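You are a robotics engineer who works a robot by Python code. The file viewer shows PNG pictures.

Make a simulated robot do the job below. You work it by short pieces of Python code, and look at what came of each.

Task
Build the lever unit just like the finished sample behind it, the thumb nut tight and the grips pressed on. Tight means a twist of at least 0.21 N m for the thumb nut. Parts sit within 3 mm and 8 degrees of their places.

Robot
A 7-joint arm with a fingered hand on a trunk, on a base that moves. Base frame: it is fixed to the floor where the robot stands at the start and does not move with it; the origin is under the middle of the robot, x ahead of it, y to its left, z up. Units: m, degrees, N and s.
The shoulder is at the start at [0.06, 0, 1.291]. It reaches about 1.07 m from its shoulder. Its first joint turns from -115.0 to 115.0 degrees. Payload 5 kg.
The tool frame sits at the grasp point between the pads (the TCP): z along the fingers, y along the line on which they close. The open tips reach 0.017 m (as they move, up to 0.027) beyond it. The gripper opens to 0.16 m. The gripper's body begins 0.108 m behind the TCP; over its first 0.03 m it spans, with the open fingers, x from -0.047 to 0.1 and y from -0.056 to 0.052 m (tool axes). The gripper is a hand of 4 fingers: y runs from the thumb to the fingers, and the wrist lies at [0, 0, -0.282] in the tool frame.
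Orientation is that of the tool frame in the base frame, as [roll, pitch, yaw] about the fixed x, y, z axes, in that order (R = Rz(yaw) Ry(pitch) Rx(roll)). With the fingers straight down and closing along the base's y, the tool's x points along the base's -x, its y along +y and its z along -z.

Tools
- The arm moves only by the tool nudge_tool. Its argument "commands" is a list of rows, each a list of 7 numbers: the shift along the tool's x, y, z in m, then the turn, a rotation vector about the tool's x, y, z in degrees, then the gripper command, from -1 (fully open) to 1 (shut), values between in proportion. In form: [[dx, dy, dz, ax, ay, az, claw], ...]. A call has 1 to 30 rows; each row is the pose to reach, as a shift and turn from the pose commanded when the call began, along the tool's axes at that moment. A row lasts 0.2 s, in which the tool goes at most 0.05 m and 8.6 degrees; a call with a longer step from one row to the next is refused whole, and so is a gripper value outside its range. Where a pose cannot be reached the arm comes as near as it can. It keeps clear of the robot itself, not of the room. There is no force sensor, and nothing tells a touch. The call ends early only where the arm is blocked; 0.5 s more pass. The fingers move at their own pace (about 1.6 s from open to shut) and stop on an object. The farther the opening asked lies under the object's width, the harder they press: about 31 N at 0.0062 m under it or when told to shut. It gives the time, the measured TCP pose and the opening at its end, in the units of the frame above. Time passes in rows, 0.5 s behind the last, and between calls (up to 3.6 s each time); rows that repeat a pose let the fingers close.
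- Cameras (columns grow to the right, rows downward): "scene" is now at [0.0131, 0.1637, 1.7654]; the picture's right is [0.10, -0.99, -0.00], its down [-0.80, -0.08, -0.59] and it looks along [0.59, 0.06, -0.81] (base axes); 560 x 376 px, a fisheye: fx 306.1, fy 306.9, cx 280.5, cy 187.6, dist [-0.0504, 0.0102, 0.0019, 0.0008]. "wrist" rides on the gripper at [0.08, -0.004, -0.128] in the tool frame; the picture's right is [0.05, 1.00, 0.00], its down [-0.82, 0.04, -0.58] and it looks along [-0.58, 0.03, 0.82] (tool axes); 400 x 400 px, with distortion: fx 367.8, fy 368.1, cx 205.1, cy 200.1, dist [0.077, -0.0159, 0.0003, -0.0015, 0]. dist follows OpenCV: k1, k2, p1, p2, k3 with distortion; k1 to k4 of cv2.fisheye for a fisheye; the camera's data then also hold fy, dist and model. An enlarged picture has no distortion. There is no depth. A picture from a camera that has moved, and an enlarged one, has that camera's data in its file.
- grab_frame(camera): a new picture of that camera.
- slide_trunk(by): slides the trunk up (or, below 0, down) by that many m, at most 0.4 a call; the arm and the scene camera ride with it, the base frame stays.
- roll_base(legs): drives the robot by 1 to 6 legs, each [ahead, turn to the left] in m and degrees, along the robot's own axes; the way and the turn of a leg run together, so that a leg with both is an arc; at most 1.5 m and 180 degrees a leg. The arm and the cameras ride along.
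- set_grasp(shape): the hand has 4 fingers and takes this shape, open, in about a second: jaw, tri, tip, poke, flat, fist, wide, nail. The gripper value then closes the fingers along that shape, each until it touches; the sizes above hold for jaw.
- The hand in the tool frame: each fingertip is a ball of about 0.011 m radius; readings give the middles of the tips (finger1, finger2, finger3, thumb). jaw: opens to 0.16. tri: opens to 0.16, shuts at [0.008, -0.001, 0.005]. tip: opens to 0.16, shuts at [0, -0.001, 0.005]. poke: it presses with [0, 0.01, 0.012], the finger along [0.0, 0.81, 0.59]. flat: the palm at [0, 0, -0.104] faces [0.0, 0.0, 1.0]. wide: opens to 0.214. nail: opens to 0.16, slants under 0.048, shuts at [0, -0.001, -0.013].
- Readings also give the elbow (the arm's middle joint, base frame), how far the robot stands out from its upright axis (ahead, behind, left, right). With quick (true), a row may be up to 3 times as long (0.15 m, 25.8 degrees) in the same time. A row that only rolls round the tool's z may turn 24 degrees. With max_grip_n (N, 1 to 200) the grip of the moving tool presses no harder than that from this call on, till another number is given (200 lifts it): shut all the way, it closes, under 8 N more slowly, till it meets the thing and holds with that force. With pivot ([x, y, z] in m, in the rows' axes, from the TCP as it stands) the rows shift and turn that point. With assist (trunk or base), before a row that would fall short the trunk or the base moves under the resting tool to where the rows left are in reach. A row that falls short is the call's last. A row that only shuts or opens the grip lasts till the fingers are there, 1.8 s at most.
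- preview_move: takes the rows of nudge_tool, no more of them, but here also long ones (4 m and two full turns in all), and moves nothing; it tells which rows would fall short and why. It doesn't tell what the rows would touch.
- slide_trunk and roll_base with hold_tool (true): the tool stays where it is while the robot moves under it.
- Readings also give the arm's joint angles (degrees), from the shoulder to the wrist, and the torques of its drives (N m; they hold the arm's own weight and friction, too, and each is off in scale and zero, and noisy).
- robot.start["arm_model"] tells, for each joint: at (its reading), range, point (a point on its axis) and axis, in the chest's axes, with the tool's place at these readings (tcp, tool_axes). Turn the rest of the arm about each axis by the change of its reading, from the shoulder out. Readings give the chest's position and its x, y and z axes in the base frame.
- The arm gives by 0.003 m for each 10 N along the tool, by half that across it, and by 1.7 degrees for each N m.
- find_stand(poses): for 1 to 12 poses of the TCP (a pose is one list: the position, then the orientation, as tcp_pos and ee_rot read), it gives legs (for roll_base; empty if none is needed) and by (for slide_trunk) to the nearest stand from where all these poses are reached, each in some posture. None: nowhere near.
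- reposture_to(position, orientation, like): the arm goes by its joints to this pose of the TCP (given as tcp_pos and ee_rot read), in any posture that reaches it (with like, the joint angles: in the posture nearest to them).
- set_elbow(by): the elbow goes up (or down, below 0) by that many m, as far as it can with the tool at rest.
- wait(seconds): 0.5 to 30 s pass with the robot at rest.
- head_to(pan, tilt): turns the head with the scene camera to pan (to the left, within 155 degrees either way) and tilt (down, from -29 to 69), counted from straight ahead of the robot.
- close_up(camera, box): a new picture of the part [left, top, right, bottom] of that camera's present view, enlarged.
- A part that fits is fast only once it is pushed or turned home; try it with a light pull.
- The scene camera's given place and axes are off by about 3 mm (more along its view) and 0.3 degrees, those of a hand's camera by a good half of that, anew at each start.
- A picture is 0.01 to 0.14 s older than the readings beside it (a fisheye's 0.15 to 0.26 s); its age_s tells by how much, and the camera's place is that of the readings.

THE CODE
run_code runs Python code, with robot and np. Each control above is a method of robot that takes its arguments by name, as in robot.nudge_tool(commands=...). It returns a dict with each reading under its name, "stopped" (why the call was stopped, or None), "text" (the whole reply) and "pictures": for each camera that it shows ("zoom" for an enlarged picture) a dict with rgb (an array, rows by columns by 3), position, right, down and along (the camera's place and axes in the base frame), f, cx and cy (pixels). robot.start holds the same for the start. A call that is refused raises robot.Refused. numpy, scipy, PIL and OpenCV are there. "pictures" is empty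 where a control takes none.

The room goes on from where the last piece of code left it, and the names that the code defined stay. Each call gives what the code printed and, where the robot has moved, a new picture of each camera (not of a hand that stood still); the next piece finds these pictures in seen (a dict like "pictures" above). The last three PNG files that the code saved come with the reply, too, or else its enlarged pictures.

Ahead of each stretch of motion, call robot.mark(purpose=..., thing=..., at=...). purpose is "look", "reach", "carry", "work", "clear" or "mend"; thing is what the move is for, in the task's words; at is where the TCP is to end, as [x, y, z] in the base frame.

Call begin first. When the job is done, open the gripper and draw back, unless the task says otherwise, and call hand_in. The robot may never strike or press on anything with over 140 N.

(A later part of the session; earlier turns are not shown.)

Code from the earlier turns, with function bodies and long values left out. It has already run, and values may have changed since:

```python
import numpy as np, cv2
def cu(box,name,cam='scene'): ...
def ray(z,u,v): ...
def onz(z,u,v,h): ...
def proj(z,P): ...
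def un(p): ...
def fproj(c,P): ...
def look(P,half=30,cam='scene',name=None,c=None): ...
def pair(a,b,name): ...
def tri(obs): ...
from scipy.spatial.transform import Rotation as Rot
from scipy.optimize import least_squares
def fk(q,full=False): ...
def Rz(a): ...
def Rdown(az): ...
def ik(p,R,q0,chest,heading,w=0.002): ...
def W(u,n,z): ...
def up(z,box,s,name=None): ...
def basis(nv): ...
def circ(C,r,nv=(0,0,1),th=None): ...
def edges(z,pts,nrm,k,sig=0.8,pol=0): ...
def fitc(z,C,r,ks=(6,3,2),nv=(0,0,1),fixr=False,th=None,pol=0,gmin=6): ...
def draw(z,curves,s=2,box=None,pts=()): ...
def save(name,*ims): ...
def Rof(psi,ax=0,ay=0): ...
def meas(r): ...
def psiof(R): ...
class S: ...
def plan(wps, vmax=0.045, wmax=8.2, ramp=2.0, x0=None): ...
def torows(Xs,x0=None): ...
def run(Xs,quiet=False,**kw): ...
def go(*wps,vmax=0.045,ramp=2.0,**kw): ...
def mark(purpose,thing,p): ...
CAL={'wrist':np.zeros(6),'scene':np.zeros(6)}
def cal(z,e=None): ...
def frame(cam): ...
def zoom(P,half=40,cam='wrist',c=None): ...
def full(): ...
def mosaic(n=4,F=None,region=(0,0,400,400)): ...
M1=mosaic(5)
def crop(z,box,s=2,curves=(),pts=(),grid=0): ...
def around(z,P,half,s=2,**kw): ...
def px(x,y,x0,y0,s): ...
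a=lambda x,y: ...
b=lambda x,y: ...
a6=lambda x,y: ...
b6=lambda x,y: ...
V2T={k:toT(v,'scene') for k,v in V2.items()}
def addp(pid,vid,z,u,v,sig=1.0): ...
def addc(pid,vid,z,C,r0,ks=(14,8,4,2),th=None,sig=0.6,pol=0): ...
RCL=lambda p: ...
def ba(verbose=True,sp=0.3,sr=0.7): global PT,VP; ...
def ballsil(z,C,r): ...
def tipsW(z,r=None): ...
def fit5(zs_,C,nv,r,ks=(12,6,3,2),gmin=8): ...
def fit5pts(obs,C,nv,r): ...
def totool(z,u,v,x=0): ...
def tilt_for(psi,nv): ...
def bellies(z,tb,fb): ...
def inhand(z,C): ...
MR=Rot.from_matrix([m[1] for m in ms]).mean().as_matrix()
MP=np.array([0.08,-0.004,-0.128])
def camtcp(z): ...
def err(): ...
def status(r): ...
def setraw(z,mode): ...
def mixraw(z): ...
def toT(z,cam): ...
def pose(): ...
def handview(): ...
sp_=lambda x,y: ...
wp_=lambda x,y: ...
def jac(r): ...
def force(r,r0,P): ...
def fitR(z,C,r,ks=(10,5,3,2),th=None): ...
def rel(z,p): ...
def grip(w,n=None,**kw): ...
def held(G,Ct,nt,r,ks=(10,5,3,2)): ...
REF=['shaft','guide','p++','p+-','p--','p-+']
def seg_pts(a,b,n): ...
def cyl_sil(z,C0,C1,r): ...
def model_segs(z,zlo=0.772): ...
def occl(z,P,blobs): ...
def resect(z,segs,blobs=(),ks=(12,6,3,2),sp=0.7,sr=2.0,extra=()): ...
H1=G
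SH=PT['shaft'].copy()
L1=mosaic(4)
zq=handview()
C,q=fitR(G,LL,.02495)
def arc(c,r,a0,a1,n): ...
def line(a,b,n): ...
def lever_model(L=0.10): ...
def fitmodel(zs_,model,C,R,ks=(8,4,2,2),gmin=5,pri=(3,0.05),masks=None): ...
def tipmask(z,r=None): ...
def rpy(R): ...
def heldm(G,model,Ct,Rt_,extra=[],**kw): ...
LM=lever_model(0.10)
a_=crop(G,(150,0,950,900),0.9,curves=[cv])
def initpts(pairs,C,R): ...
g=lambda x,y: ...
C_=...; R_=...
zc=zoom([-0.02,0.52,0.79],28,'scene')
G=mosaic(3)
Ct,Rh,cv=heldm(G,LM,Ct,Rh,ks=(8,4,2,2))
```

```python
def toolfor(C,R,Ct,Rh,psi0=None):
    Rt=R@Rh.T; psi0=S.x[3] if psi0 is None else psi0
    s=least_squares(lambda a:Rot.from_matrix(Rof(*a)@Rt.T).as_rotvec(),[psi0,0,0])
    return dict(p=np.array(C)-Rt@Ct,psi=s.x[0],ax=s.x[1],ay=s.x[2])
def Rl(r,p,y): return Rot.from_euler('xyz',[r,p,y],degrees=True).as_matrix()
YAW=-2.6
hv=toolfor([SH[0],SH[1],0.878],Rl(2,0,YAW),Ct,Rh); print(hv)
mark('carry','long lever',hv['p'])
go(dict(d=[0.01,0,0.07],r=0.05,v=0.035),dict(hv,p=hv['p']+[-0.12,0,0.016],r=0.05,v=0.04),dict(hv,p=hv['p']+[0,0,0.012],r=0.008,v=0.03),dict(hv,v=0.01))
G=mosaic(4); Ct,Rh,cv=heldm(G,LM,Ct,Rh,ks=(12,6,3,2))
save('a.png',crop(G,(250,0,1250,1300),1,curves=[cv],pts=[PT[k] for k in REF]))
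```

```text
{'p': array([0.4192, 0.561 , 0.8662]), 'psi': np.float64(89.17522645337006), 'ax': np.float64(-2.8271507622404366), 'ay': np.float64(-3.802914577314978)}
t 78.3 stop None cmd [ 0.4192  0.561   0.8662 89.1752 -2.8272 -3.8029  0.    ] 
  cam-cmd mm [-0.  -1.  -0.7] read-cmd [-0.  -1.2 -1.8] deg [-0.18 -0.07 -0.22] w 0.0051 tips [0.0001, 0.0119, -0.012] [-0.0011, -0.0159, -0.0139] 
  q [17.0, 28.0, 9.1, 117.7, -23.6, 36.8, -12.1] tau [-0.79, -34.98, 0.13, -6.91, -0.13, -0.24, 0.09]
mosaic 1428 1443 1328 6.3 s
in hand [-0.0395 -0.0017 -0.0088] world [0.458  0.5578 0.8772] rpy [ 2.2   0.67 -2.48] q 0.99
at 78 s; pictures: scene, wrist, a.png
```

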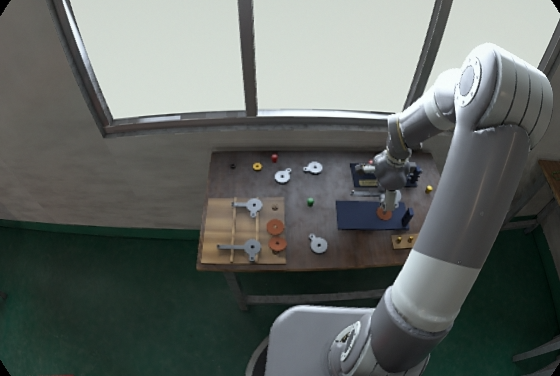

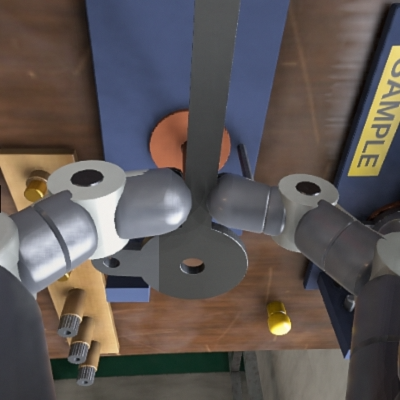

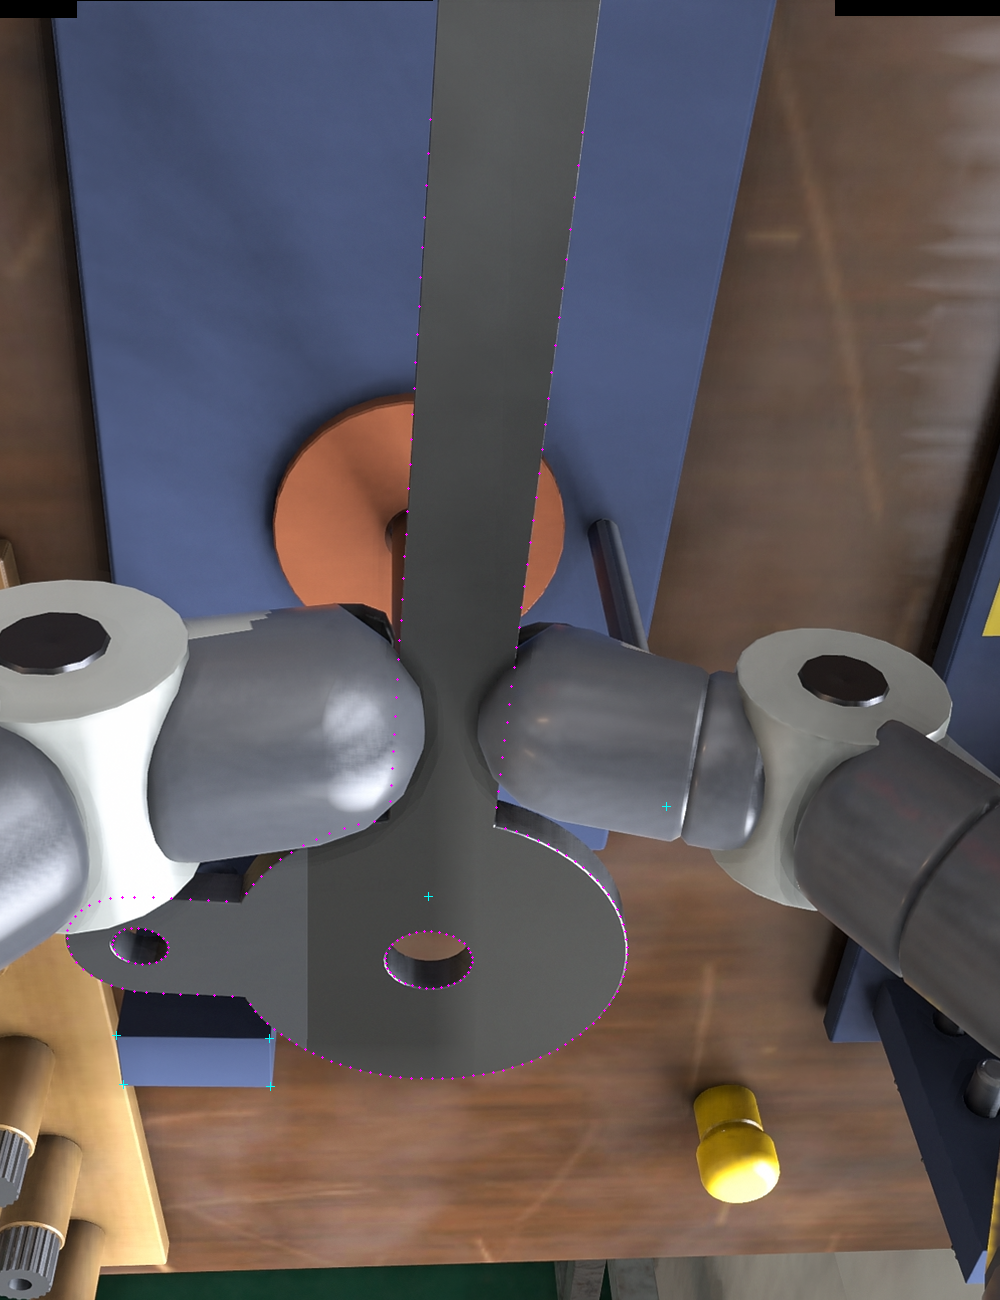

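```python
def circ_segs(C,r,a0=0,a1=360,n=40):
    t=np.radians(np.linspace(a0,a1,n+1)); P=np.c_[C[0]+r*np.cos(t),C[1]+r*np.sin(t),0*t+C[2]]; return [(P[i],P[i+1]) for i in range(n)]
def resect2(z,model,blobs=(),ks=(10,5,3,2),sp=0.6,sr=2.0):
    P0,T0=model; base=CAL[z['cam']]; e=np.zeros(6); c={k:z[k] for k in ('raw','f','cx','cy','cam')}
    for k in ks:
        cal(c,base+e); m=occl(c,P0,blobs); p=proj(c,P0); t=proj(c,P0+T0*1e-4)-p; N=np.c_[t[:,1],-t[:,0]]; N/=np.linalg.norm(N,axis=1)[:,None]
        E,g=edges(z,p,N,k); m&=g>4
        def f(x):
            cal(c,base+x); return np.r_[((proj(c,P0[m])-E[m])*N[m]).sum(1)/3.0,x/[sp,sp,sp,sr,sr,sr]]
        s=least_squares(f,e,loss='cauchy',f_scale=max(0.5,k/6)); e=s.x
    cal(z,base+e); z['e']=e
    z['Rt']=np.column_stack([z['right'],z['down'],z['along']])@Rot.from_rotvec(-base[3:]*1e-3).as_matrix()@MR.T
    z['tcp']=z['position']-z['Rt']@(MP+MR@base[:3]*1e-3)
    print('resect',e.round(2),'n',m.sum(),'med px',np.median(np.abs(s.fun[:-6]*3)).round(2),'true-cmd mm',((z['tcp']-z['cmd'][:3])*1e3).round(2))
    return P0[m]
def segm(segs,n=14):
    return np.vstack([seg_pts(a,b,n) for a,b in segs]),np.vstack([np.tile((b-a)/np.linalg.norm(b-a),(n,1)) for a,b in segs])
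def cat(*ms): return np.vstack([m[0] for m in ms]),np.vstack([m[1] for m in ms])
def arc3(C,r,a0=0,a1=355,n=60):
    P,T=arc(C[:2],r,a0,a1,n); P[:,2]=C[2]; return P,T
def posttop():
    p=[PT[k] for k in ('p++','p+-','p--','p-+')]; return segm([(p[i],p[(i+1)%4]) for i in range(4)])
def hull(z,P): return cv2.convexHull(proj(z,P).astype(np.float32))[:,0,:]
def levermask(z,C,R):
    up=lambda P:np.vstack([C+P@R.T,C+(P-[0,0,.005])@R.T])
    return [hull(z,up(arc((0,0),.025,0,350,36)[0])),hull(z,up(np.array([[0,.006,0],[0,-.006,0],[-.11,.006,0],[-.11,-.006,0]]))),hull(z,up(np.array([[.009,0,0],[-.009,0,0],[.009,-.045,0],[-.009,-.045,0]])))]
Dc,q=fitR(L1,[SH[0],SH[1],0.784],.02695); 
D1c,rr,q=fitc(zq,np.array([SH[0],SH[1],0.774]),.02695,ks=(5,3,2)); print(D1c,rr,q)
Cw,Rw=G['tcp']+G['Rt']@Ct,G['Rt']@Rh
gd=PT['guide']
P=resect2(G,cat(posttop(),segm(cyl_sil(G,np.r_[gd[:2],0.772],np.r_[gd[:2],0.81],.003)),arc3(D1c,.02695,60,300)),tipmask(G)+levermask(G,Cw,Rw))
Cw=G['tcp']+G['Rt']@Ct; print('hole',Cw,'offset',(SH-Cw)*1e3)
zc=zoom(SH,22,'scene'); cvw=Cw+LM[0]@(G['Rt']@Rh).T
save('a.png',crop(G,(300,350,950,1150),1.2,curves=[P]),around(zc,SH-[0,0,0.03],190,2.6,curves=[cvw,circ(SH,.003),circ(D1c,.027)],pts=[PT[k] for k in REF]))
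```

```text
[0.4585 0.5579 0.774 ] 0.027081555127224995 0.675
resect [-0.04 -0.13 -0.2   0.88 -0.06 -3.92] n 116 med px 0.31 true-cmd mm [-0.35 -0.57 -0.35]
hole [0.4577 0.5578 0.8771] offset [  0.5536   0.0381 -11.1939]
at 78 s; pictures: a.png
```

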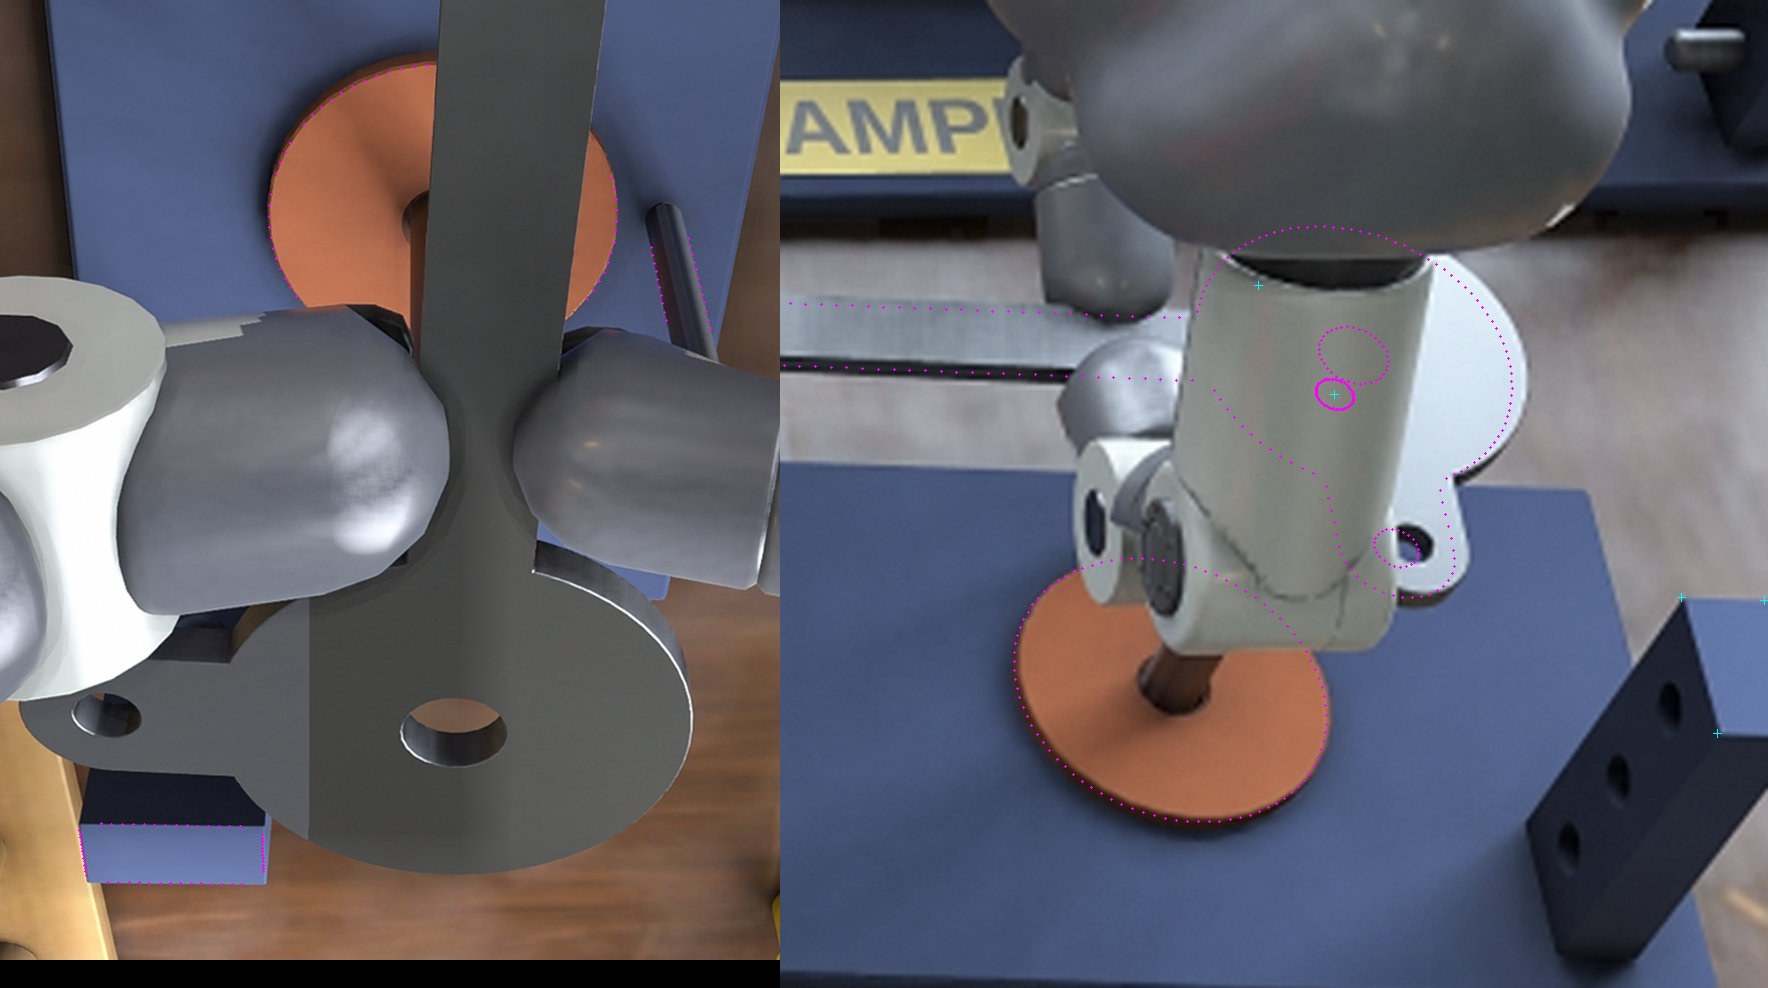

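```python
def joint(views,C,R,ks=(8,4,3,2),pri=(3,0.03),verbose=True):
    # views: list of dict(z, static=(P,T), held=(P,T), smask, hmask)
    C=np.array(C,float); C0=C.copy(); R0=R.copy(); x=np.zeros(6+6*len(views))
    cs=[{k:v['z'][k] for k in ('raw','f','cx','cy','cam')} for v in views]
    def state(x):
        for i,c in enumerate(cs): cal(c,CAL[c['cam']]+x[6+6*i:12+6*i])
        return C0+x[:3]*1e-3,Rot.from_rotvec(x[3:6]*0.02).as_matrix()@R0
    for k in ks:
        C,R=state(x); D=[]
        for c,v in zip(cs,views):
            for kind in ('static','held'):
                if kind not in v: continue
                P,T=v[kind]; Q,Tq=(P,T) if kind=='static' else (C+P@R.T,T@R.T)
                p=proj(c,Q); t=proj(c,Q+Tq*1e-4)-p; N=np.c_[t[:,1],-t[:,0]]; N/=np.linalg.norm(N,axis=1)[:,None]
                E,g=edges(v['z'],p,N,k if c['cam']=='wrist' else max(2,k*0.9)); m=(g>5)&occl(c,Q,v.get(kind[0]+'mask',[]))
                D.append((c,kind,P[m],E[m],N[m],2.5 if c['cam']=='wrist' else 1.2))
        def f(x):
            C,R=state(x); out=[((proj(c,P if kind=='static' else C+P@R.T)-E)*N).sum(1)/sg for c,kind,P,E,N,sg in D]
            out+=[x[:3]/pri[0],x[3:6]*0.02/pri[1]]+[x[6+6*i:12+6*i]/([.6,.6,.6,2,2,2] if c['cam']=='wrist' else [.7,.7,.7,.7,.7,.7]) for i,c in enumerate(cs)]
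            return np.concatenate(out)
        s=least_squares(f,x,loss='cauchy',f_scale=max(0.5,k/6)); x=s.x
    C,R=state(x); sd=np.sqrt(np.diag(np.linalg.pinv(s.jac.T@s.jac))); cur=[]
    for i,(c,v) in enumerate(zip(cs,views)):
        z=v['z']; base=CAL[z['cam']]; cal(z,base+x[6+6*i:12+6*i])
        if z['cam']=='wrist':
            z['Rt']=np.column_stack([z['right'],z['down'],z['along']])@Rot.from_rotvec(-base[3:]*1e-3).as_matrix()@MR.T
            z['tcp']=z['position']-z['Rt']@(MP+MR@base[:3]*1e-3)
        cur.append([P if kind=='static' else C+P@R.T for cc,kind,P,E,N,sg in D if cc is c])
        if verbose: print(z['cam'],x[6+6*i:12+6*i].round(2),[(kind,len(P),np.median(np.abs(((proj(cc,P if kind=='static' else C+P@R.T)-E)*N).sum(1))).round(2)) for cc,kind,P,E,N,sg in D if cc is c and len(P)])
    print('C',C,'sd',sd[:3].round(2),'rpy',rpy(R)); return C,R,cur
def sub(m,sel): return m[0][sel],m[1][sel]
LMs=sub(LM,((LM[0][:,0]>0.0065)|((LM[0][:,0]<-0.05)&(LM[0][:,1]>0))|((LM[0][:,1]<-0.03)&(LM[0][:,0]>0.001)))&~((LM[0][:,1]>0.014)))
zc=zoom(SH+[0.01,0,-0.03],22,'scene')
Rw=G['Rt']@Rh
vw=dict(z=G,static=cat(posttop(),segm(cyl_sil(G,np.r_[gd[:2],0.772],np.r_[gd[:2],0.81],.003)),arc3(D1c,.02695,60,300)),smask=tipmask(G)+levermask(G,Cw,Rw),held=LM,hmask=tipmask(G))
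vs=dict(z=zc,static=cat(posttop(),arc3(D1c,.02695,150,375)),held=LMs)
Cw,Rw,cur=joint([vw,vs],Cw,Rw,ks=(9,5,3,2))
print('offset',(SH-Cw)*1e3,'in hand',inhand(G,Cw),'tcp-cmd',(G['tcp']-S.x[:3])*1e3)
save('a.png',crop(G,(300,350,950,1150),1.2,curves=cur[0]),around(zc,SH+[0.01,0,-0.03],190,2.6,curves=cur[1]))
```

```text
wrist [ 0.12  3.45 -0.35 15.15 -0.8  -2.33] [('static', 116, np.float64(0.23)), ('held', 140, np.float64(0.28))]
scene [-1.35  0.1  -0.39 -2.89 -0.06 -6.58] [('static', 116, np.float64(0.14)), ('held', 66, np.float64(0.44))]
C [0.4589 0.5579 0.8775] sd [0.24 0.2  0.33] rpy [ 1.85  1.33 -2.34]
offset [ -0.6848  -0.0317 -11.5938] in hand [-0.0397 -0.0016 -0.0086] tcp-cmd [ 0.5685 -0.5212  0.7605]
at 78 s; pictures: a.png
```

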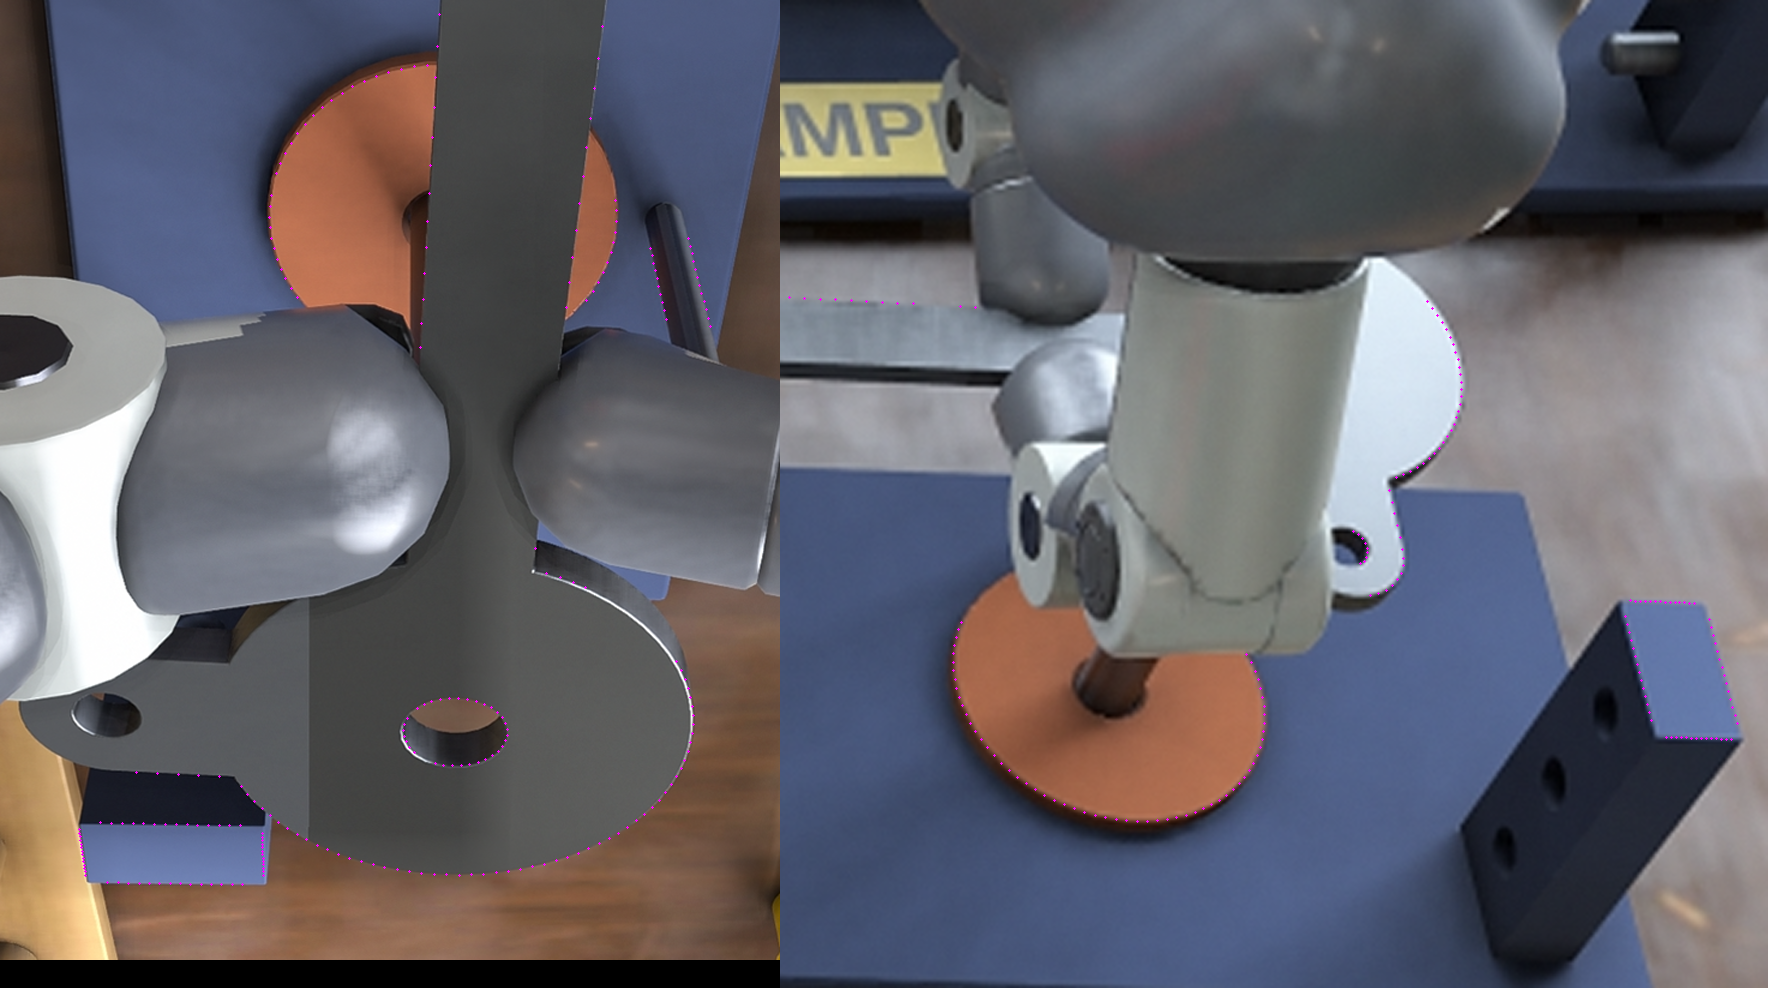

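```python
Ct=inhand(G,Cw); Rh=G['Rt'].T@Rw
mark('carry','long lever',[S.x[0],S.x[1],0.778])
go(dict(d=[0,0,-0.019],v=0.006))
G=mosaic(2,region=(100,170,300,340)); Ct,Rh,cv=heldm(G,LM,Ct,Rh,ks=(8,4,2))
Cs,rs,q=fitc(G,SH,.003,ks=(10,5,3)); print(Cs,rs,q)
save('a.png',crop(G,(0,0,1250,1300),1.5,curves=[cv,circ(Cs,rs)]))
```

```text
t 80.0 stop None cmd [ 0.4192  0.561   0.8472 89.1752 -2.8272 -3.8029  0.    ] 
  cam-cmd mm [ 0.2 -1.  -0.8] read-cmd [ 0.3 -0.6 -1.5] deg [ 0.   -0.14 -0.17] w 0.0051 tips [0.0001, 0.0119, -0.012] [-0.0011, -0.0159, -0.0139] 
  q [16.3, 30.2, 8.3, 117.8, -23.7, 34.0, -10.5] tau [-0.56, -34.63, -0.12, -6.77, -0.09, -0.22, 0.12]
mosaic 757 702 1323 1.2 s
in hand [-0.0394 -0.0017 -0.0088] world [0.458  0.5577 0.8582] rpy [ 2.34  0.82 -2.47] q 0.99
[0.4585 0.558  0.866 ] 0.002973123205986607 0.7583333333333333
at 80 s; pictures: scene, wrist, a.png
```

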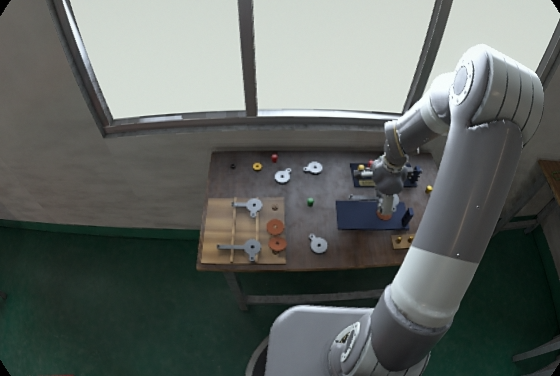

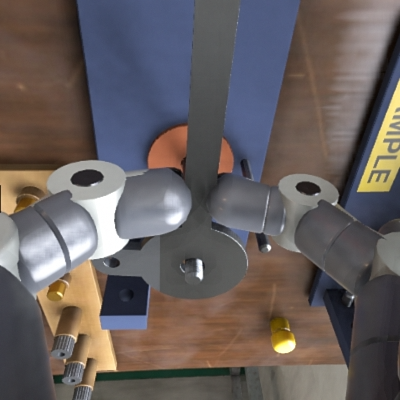

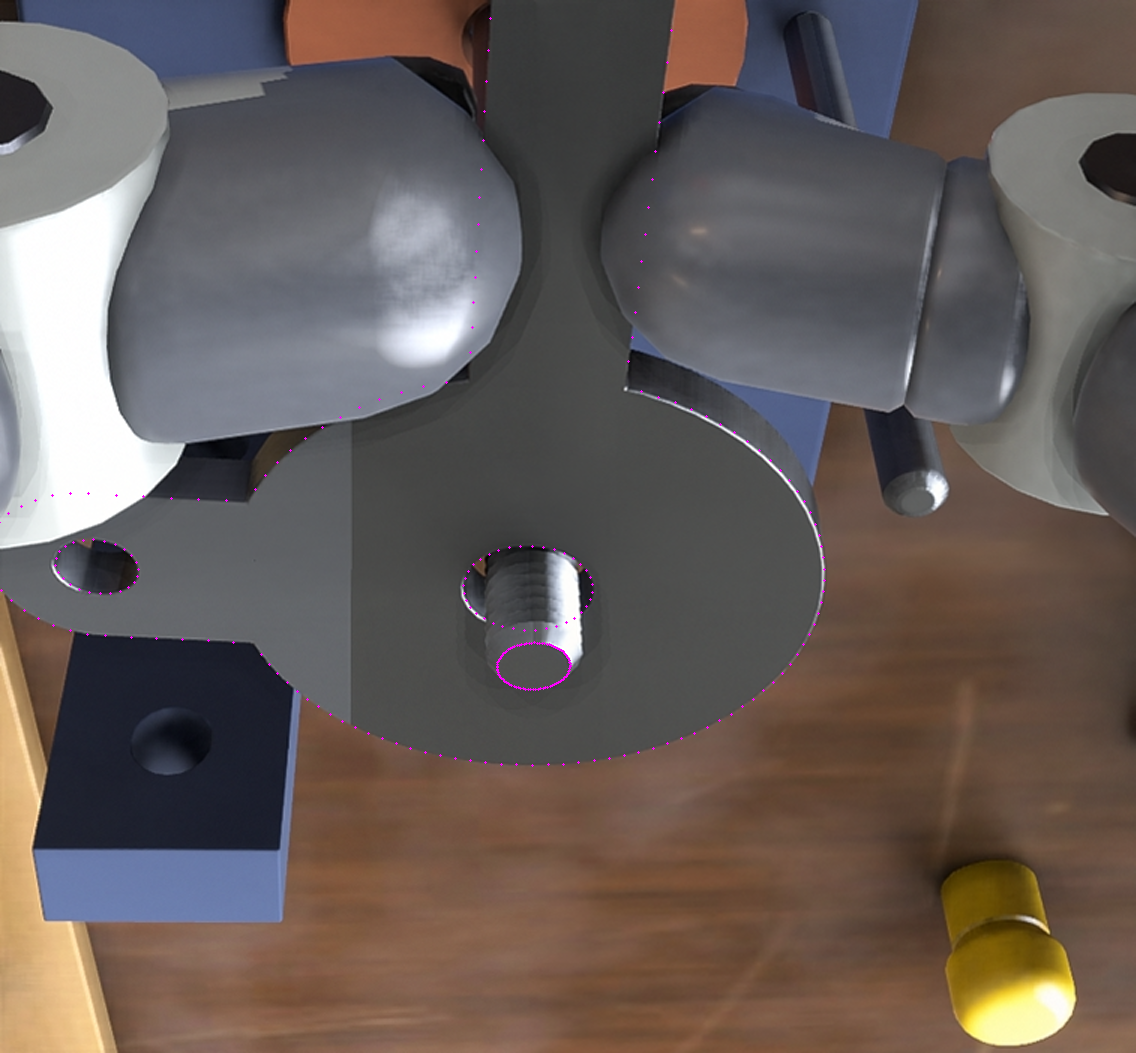

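```python
cal(V2T['samp']); print('sample edge',onz(V2T['samp'],458,358,0.770),onz(V2T['samp'],5,361,0.770))
go(dict(d=[0.0003,0.0004,-0.003],v=0.005,r=0.001,w=0.004),dict(z=0.825,v=0.006,r=0.004),dict(z=0.778,v=0.012),max_grip_n=10)
print([t.round(4) for t in tipsW(frame('wrist'))])
G=mosaic(3); Ct,Rh,cv=heldm(G,LM,Ct,Rh,ks=(14,8,4,2))
save('a.png',crop(G,(0,0,1250,1300),1,curves=[cv]))
```

```text
sample edge [0.617  0.6696 0.77  ] [0.3931 0.6686 0.77  ]
t 82.3 stop None cmd [ 0.4195  0.5614  0.778  89.1752 -2.8272 -3.8029  0.004 ] 
  cam-cmd mm [-1.7 -0.4  0.4] read-cmd [-0.4 -0.4 -1. ] deg [ 0.13 -0.14 -0.17] w 0.0049 tips [0.0001, 0.0119, -0.012] [0.0001, -0.0183, -0.013] 
  q [13.6, 38.7, 5.2, 117.0, -23.8, 24.8, -5.2] tau [0.18, -37.65, -0.14, -4.63, 0.02, -0.29, 0.17]
[array([0.3902, 0.667 , 0.7811]), array([0.4179, 0.5724, 0.7907]), array([0.4502, 0.6548, 0.7793]), array([0.4174, 0.5422, 0.7902])]
mosaic 1094 1105 1015 3.0 s
in hand [-0.0397 -0.0024 -0.0051] world [0.4579 0.5578 0.7858] rpy [ 8.91  3.93 -2.29] q 0.97
at 82 s; pictures: scene, wrist, a.png
```

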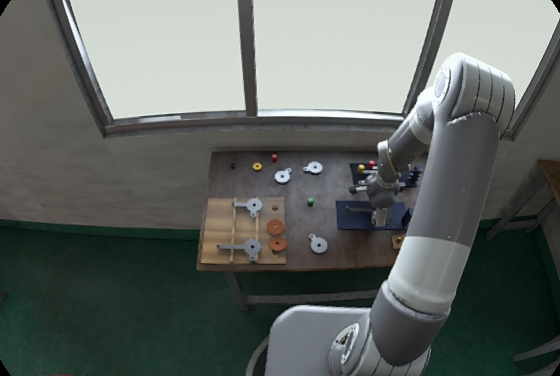

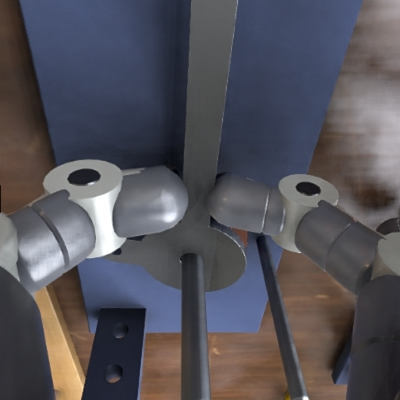

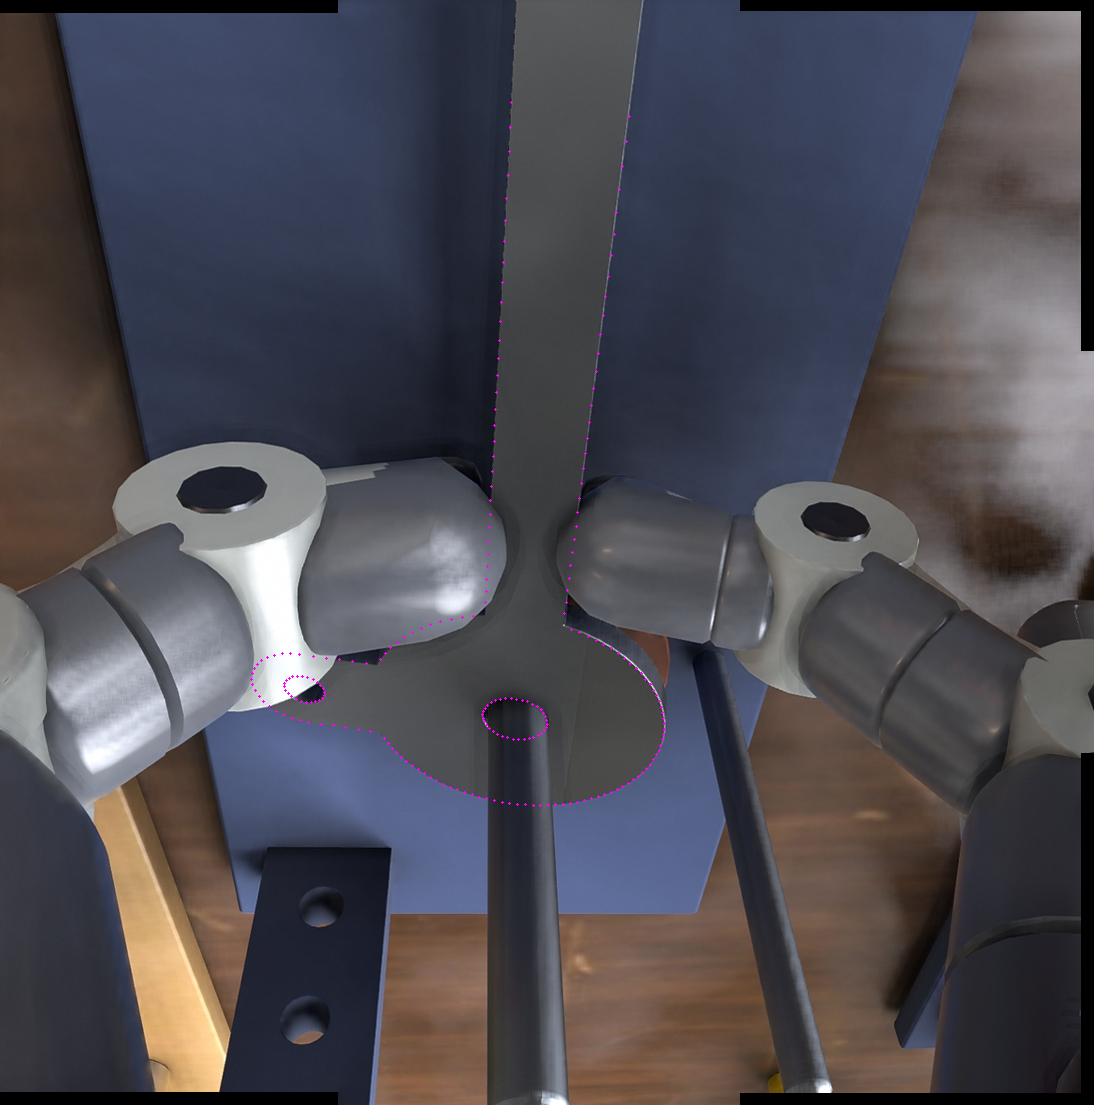

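```python
mark('clear','long lever',S.x[:3]+[0,0,0.03])
grip(0.028)
G=mosaic(3); Cw,Rw,q,cv=fitmodel([G],LM,[SH[0],SH[1],0.779],Rl(0,0,YAW),ks=(14,8,4,2),masks=[tipmask(G)]); print(Cw,rpy(Rw),q)
zc=zoom([0.40,0.56,0.78],28,'scene')
save('a.png',crop(G,(0,0,1250,1300),0.9,curves=[cv]),draw(zc,[cv],1.6))
```

```text
t 84.0 stop None cmd [ 0.4195  0.5614  0.778  89.1752 -2.8272 -3.8029  0.028 ] 
  cam-cmd mm [-1.7 -0.5  0.3] read-cmd [-0.4 -0.4 -1.1] deg [ 0.09 -0.16 -0.16] w 0.0275 tips [0.0004, 0.0235, -0.0114] [0.0006, -0.0271, -0.0142] 
  q [13.5, 38.8, 5.2, 116.9, -23.9, 24.9, -5.2] tau [1.09, -36.55, 0.0, -5.24, -0.06, -0.16, 0.07]
mosaic 1094 1105 1015 3.3 s
[0.4571 0.5584 0.7809] [ 0.15 -1.76 -1.48] 0.9666666666666667
at 84 s; pictures: scene, wrist, a.png
```

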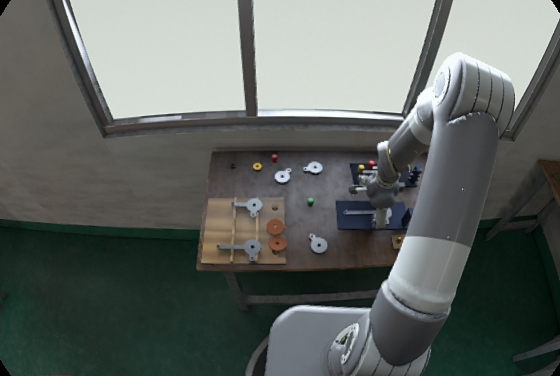

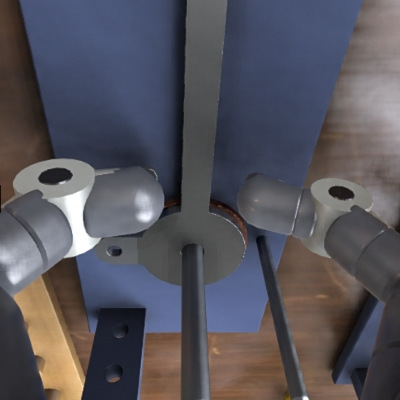

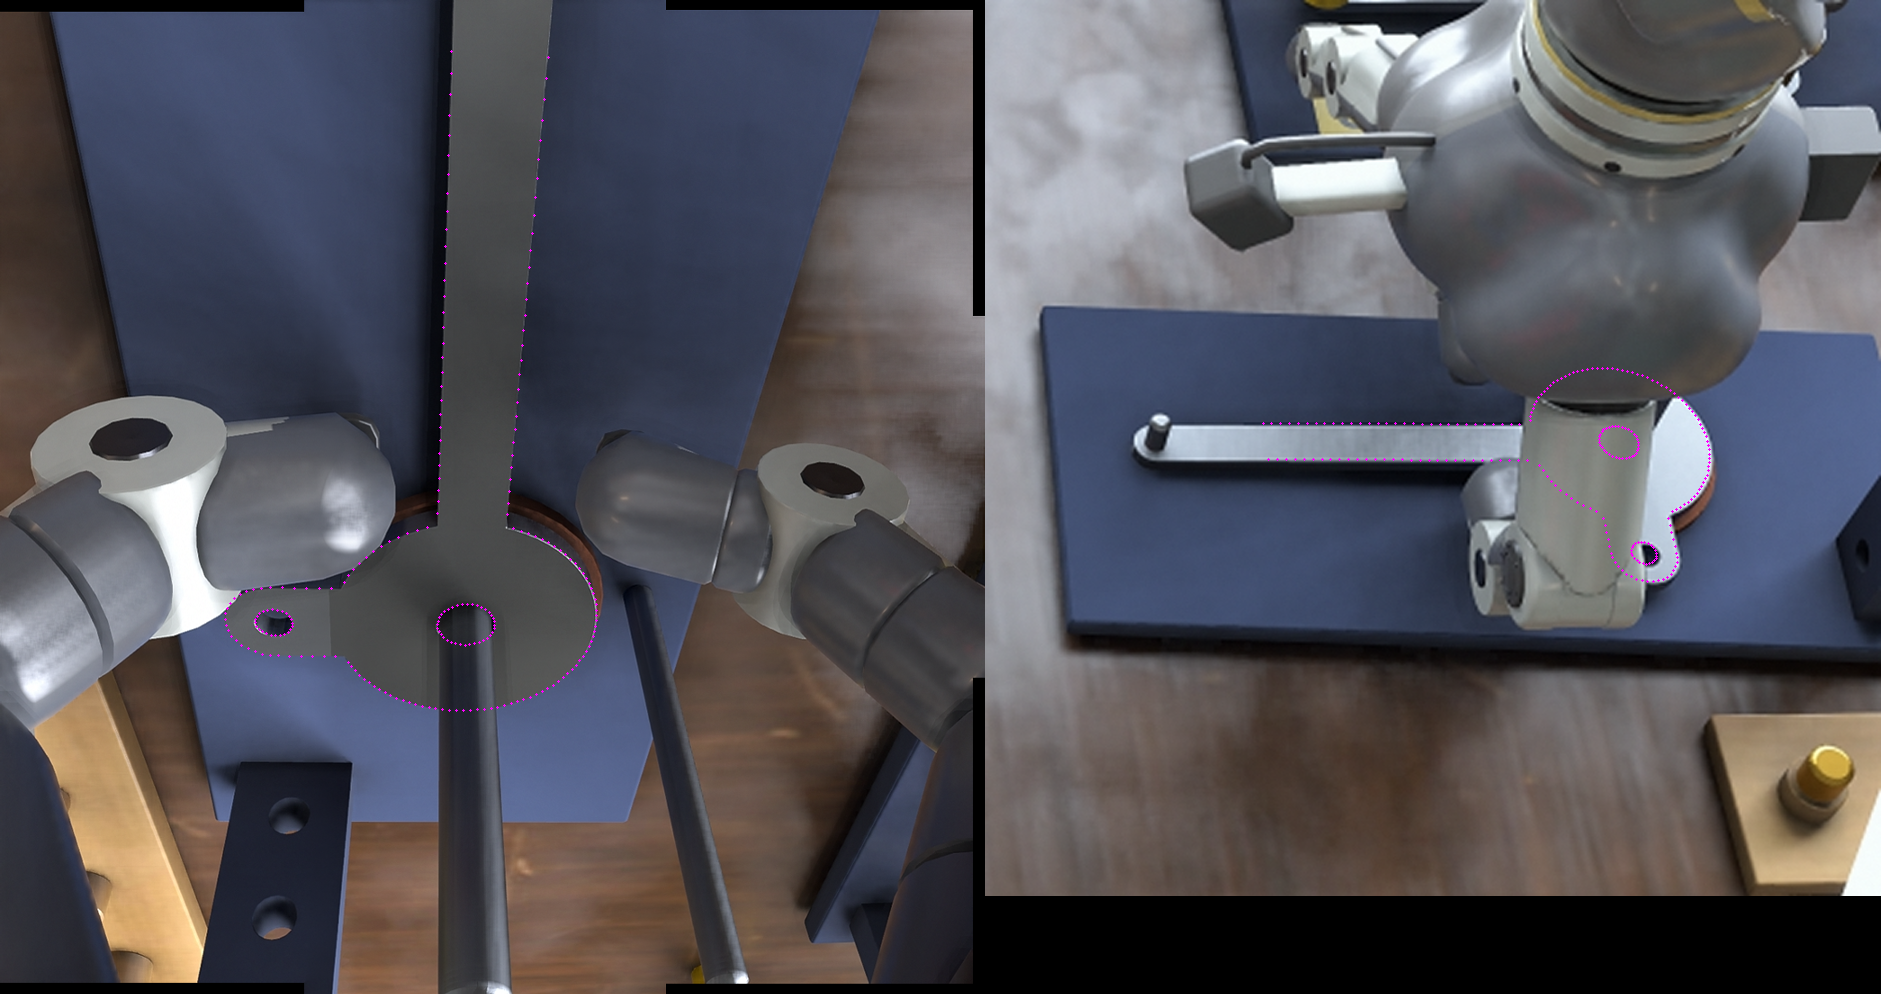

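```python
for z in (M1,H1): cal(z)
NP=[tri([(M1,*px(*a_,0,0,.6)),(H1,*px(*b_,0,0,.85))]) for a_,b_ in [((603.5,561),(531,704)),((614,464),(675,757)),((627.5,350),(808,806))]]
print(NP); NP=[p[0] for p in NP]
n1=NP[0]
mark('reach','first brass nipple',[n1[0],n1[1],0.82])
go(dict(z=0.885,ax=0,ay=0,psi=95,r=0.015,v=0.03),dict(p=[n1[0],n1[1],0.88],psi=210),quiet=True)
r=robot.set_grasp(shape='tip'); S.r=r; S.x[6]=0.16
go(dict(z=0.865,w=0.05,r=0.005),dict(z=0.82,w=0.024,v=0.02))
G=mosaic(4); save('a.png',crop(G,(200,100,1250,1300),1,pts=NP,grid=100))
```

```text
[(array([0.4884, 0.4548, 0.7878]), [array([-0.7, -0.7]), array([-0.8,  0.6])]), (array([0.5302, 0.4555, 0.7883]), [array([-1.6, -1.4]), array([-1.5,  1.2])]), (array([0.572 , 0.4557, 0.7879]), [array([-2.3, -1.8]), array([-1.9,  1.4])])]
t 92.1 stop None cmd [  0.4884   0.4548   0.82   210.       0.       0.       0.024 ] 
  cam-cmd mm [ 0.9 -0.6 -0.1] read-cmd [ 0.2 -1.6 -1.9] deg [ 0.16 -0.03  0.05] w 0.0359 tips [-0.0002, 0.0231, 0.0067] [-0.0001, -0.0368, 0.0049] 
  q [52.5, 33.0, 31.5, 126.7, -43.9, 33.6, -128.5] tau [-0.84, -28.56, 1.95, -4.65, -0.08, 0.09, 0.15]
mosaic 1428 1443 1328 5.9 s
at 92 s; pictures: scene, wrist, a.png
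```

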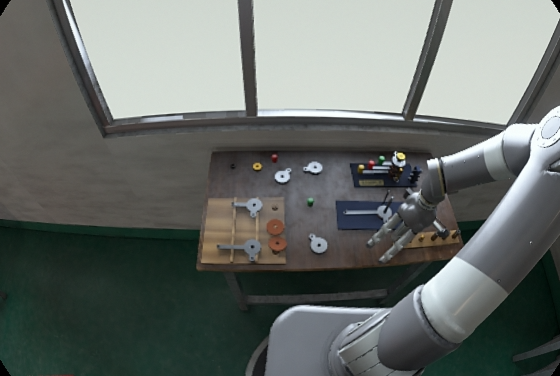

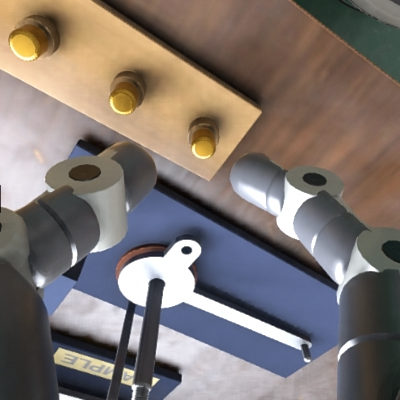

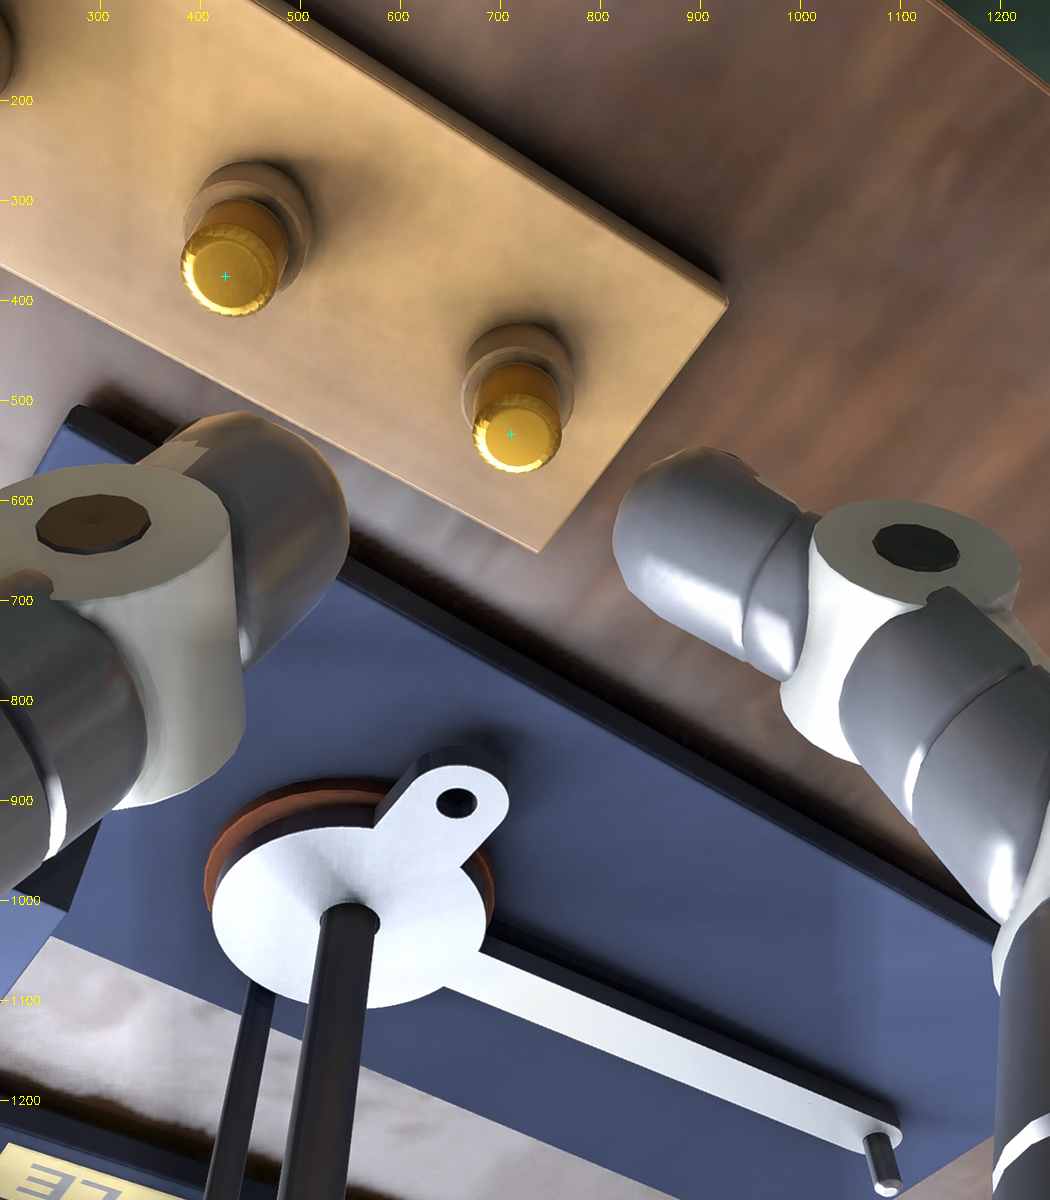

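```python
NV=G
addp('n1','NV',G,717,538,1.5); addp('n2','NV',G,427,375,1.5)
for k,(a_,b_) in zip(('n1','n2','n3'),[((603.5,561),(531,704)),((614,464),(675,757)),((627.5,350),(808,806))]):
    addp(k,'M1',M1,*px(*a_,0,0,.6),1.5); addp(k,'H1',H1,*px(*b_,0,0,.85),1.5)
addp('rk--','NV',G,927,403,2.5); addp('rk-+','NV',G,739,651,2.5); addp('pl+-','NV',G,269,521,2.5)
ba(False,sp=0.5,sr=1.5); print(VP['NV'],{k:PT[k] for k in ('n1','n2','n3','shaft','rk--','rk-+')}); SH=PT['shaft'].copy()
n1=onz(G,717,538,PT['n1'][2]); print(n1)
LM=lever_model(0.12)
Cw,Rw,q,cv=fitmodel([G],LM,[SH[0],SH[1],0.7805],Rl(0,-1.8,-1.5),ks=(8,4,2),masks=[tipmask(G)]); print(Cw,rpy(Rw),q,'ear',Cw+Rw@[0,-.036,0])
save('b.png',around(G,n1,130,3,curves=[circ(n1,.0045),circ(n1-[0,0,.0015],.006),circ(n1-[0,0,.012],.006),circ(n1-[0,0,.012],.008)]))
tg=n1+[0,0,0.0025]
mark('reach','first brass nipple',tg)
go(dict(p=rel(G,tg),v=0.01))
G=handview(); save('a.png',crop(G,(0,0,1250,1300),1.3,curves=[circ(n1,.0045)]))
```

```text
wrist [ 1.55 -1.25 -1.34  0.97  0.4  -0.33] [0.34 0.75 1.08 1.23 1.19 1.27] 
scene [ 1.01  2.01  1.18 -2.81  4.25 -7.36] [1.65 2.1  1.27 2.16 1.76 0.93] 
R {'disc': np.float64(26.94), 'hub': np.float64(24.95), 'nut': np.float64(14.51)}
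  big n1 M1 [-0.2  3.1]
[-0.1853 -0.4055 -0.0477  0.3483 -0.2246 -0.0289] {'n1': array([0.4881, 0.4545, 0.7877]), 'n2': array([0.5305, 0.4552, 0.7878]), 'n3': array([0.5724, 0.4552, 0.7873]), 'shaft': array([0.4581, 0.5579, 0.8661]), 'rk--': array([0.4688, 0.4292, 0.7679]), 'rk-+': array([0.4679, 0.479 , 0.767 ])}
[0.4874 0.455  0.7877]
[0.4574 0.5583 0.7808] [ 0.12 -2.22 -1.57] 0.9861111111111112 ear [0.4564 0.5223 0.7807]
t 93.6 stop None cmd [  0.4869   0.4552   0.7903 210.       0.       0.       0.024 ] 
  cam-cmd mm [ 1.4 -0.1 -1.1] read-cmd [-0.  -0.6 -1.3] deg [ 0.14  0.01 -0.  ] w 0.0243 tips [-0.0002, 0.0223, 0.0056] [0.0, -0.0246, 0.0044] 
  q [49.1, 36.5, 27.6, 126.3, -46.7, 29.6, -123.9] tau [-0.76, -32.01, 1.76, -3.81, -0.05, 0.05, 0.1]
mosaic 763 688 1124 1.2 s
at 94 s; pictures: scene, wrist, b.png, a.png
```

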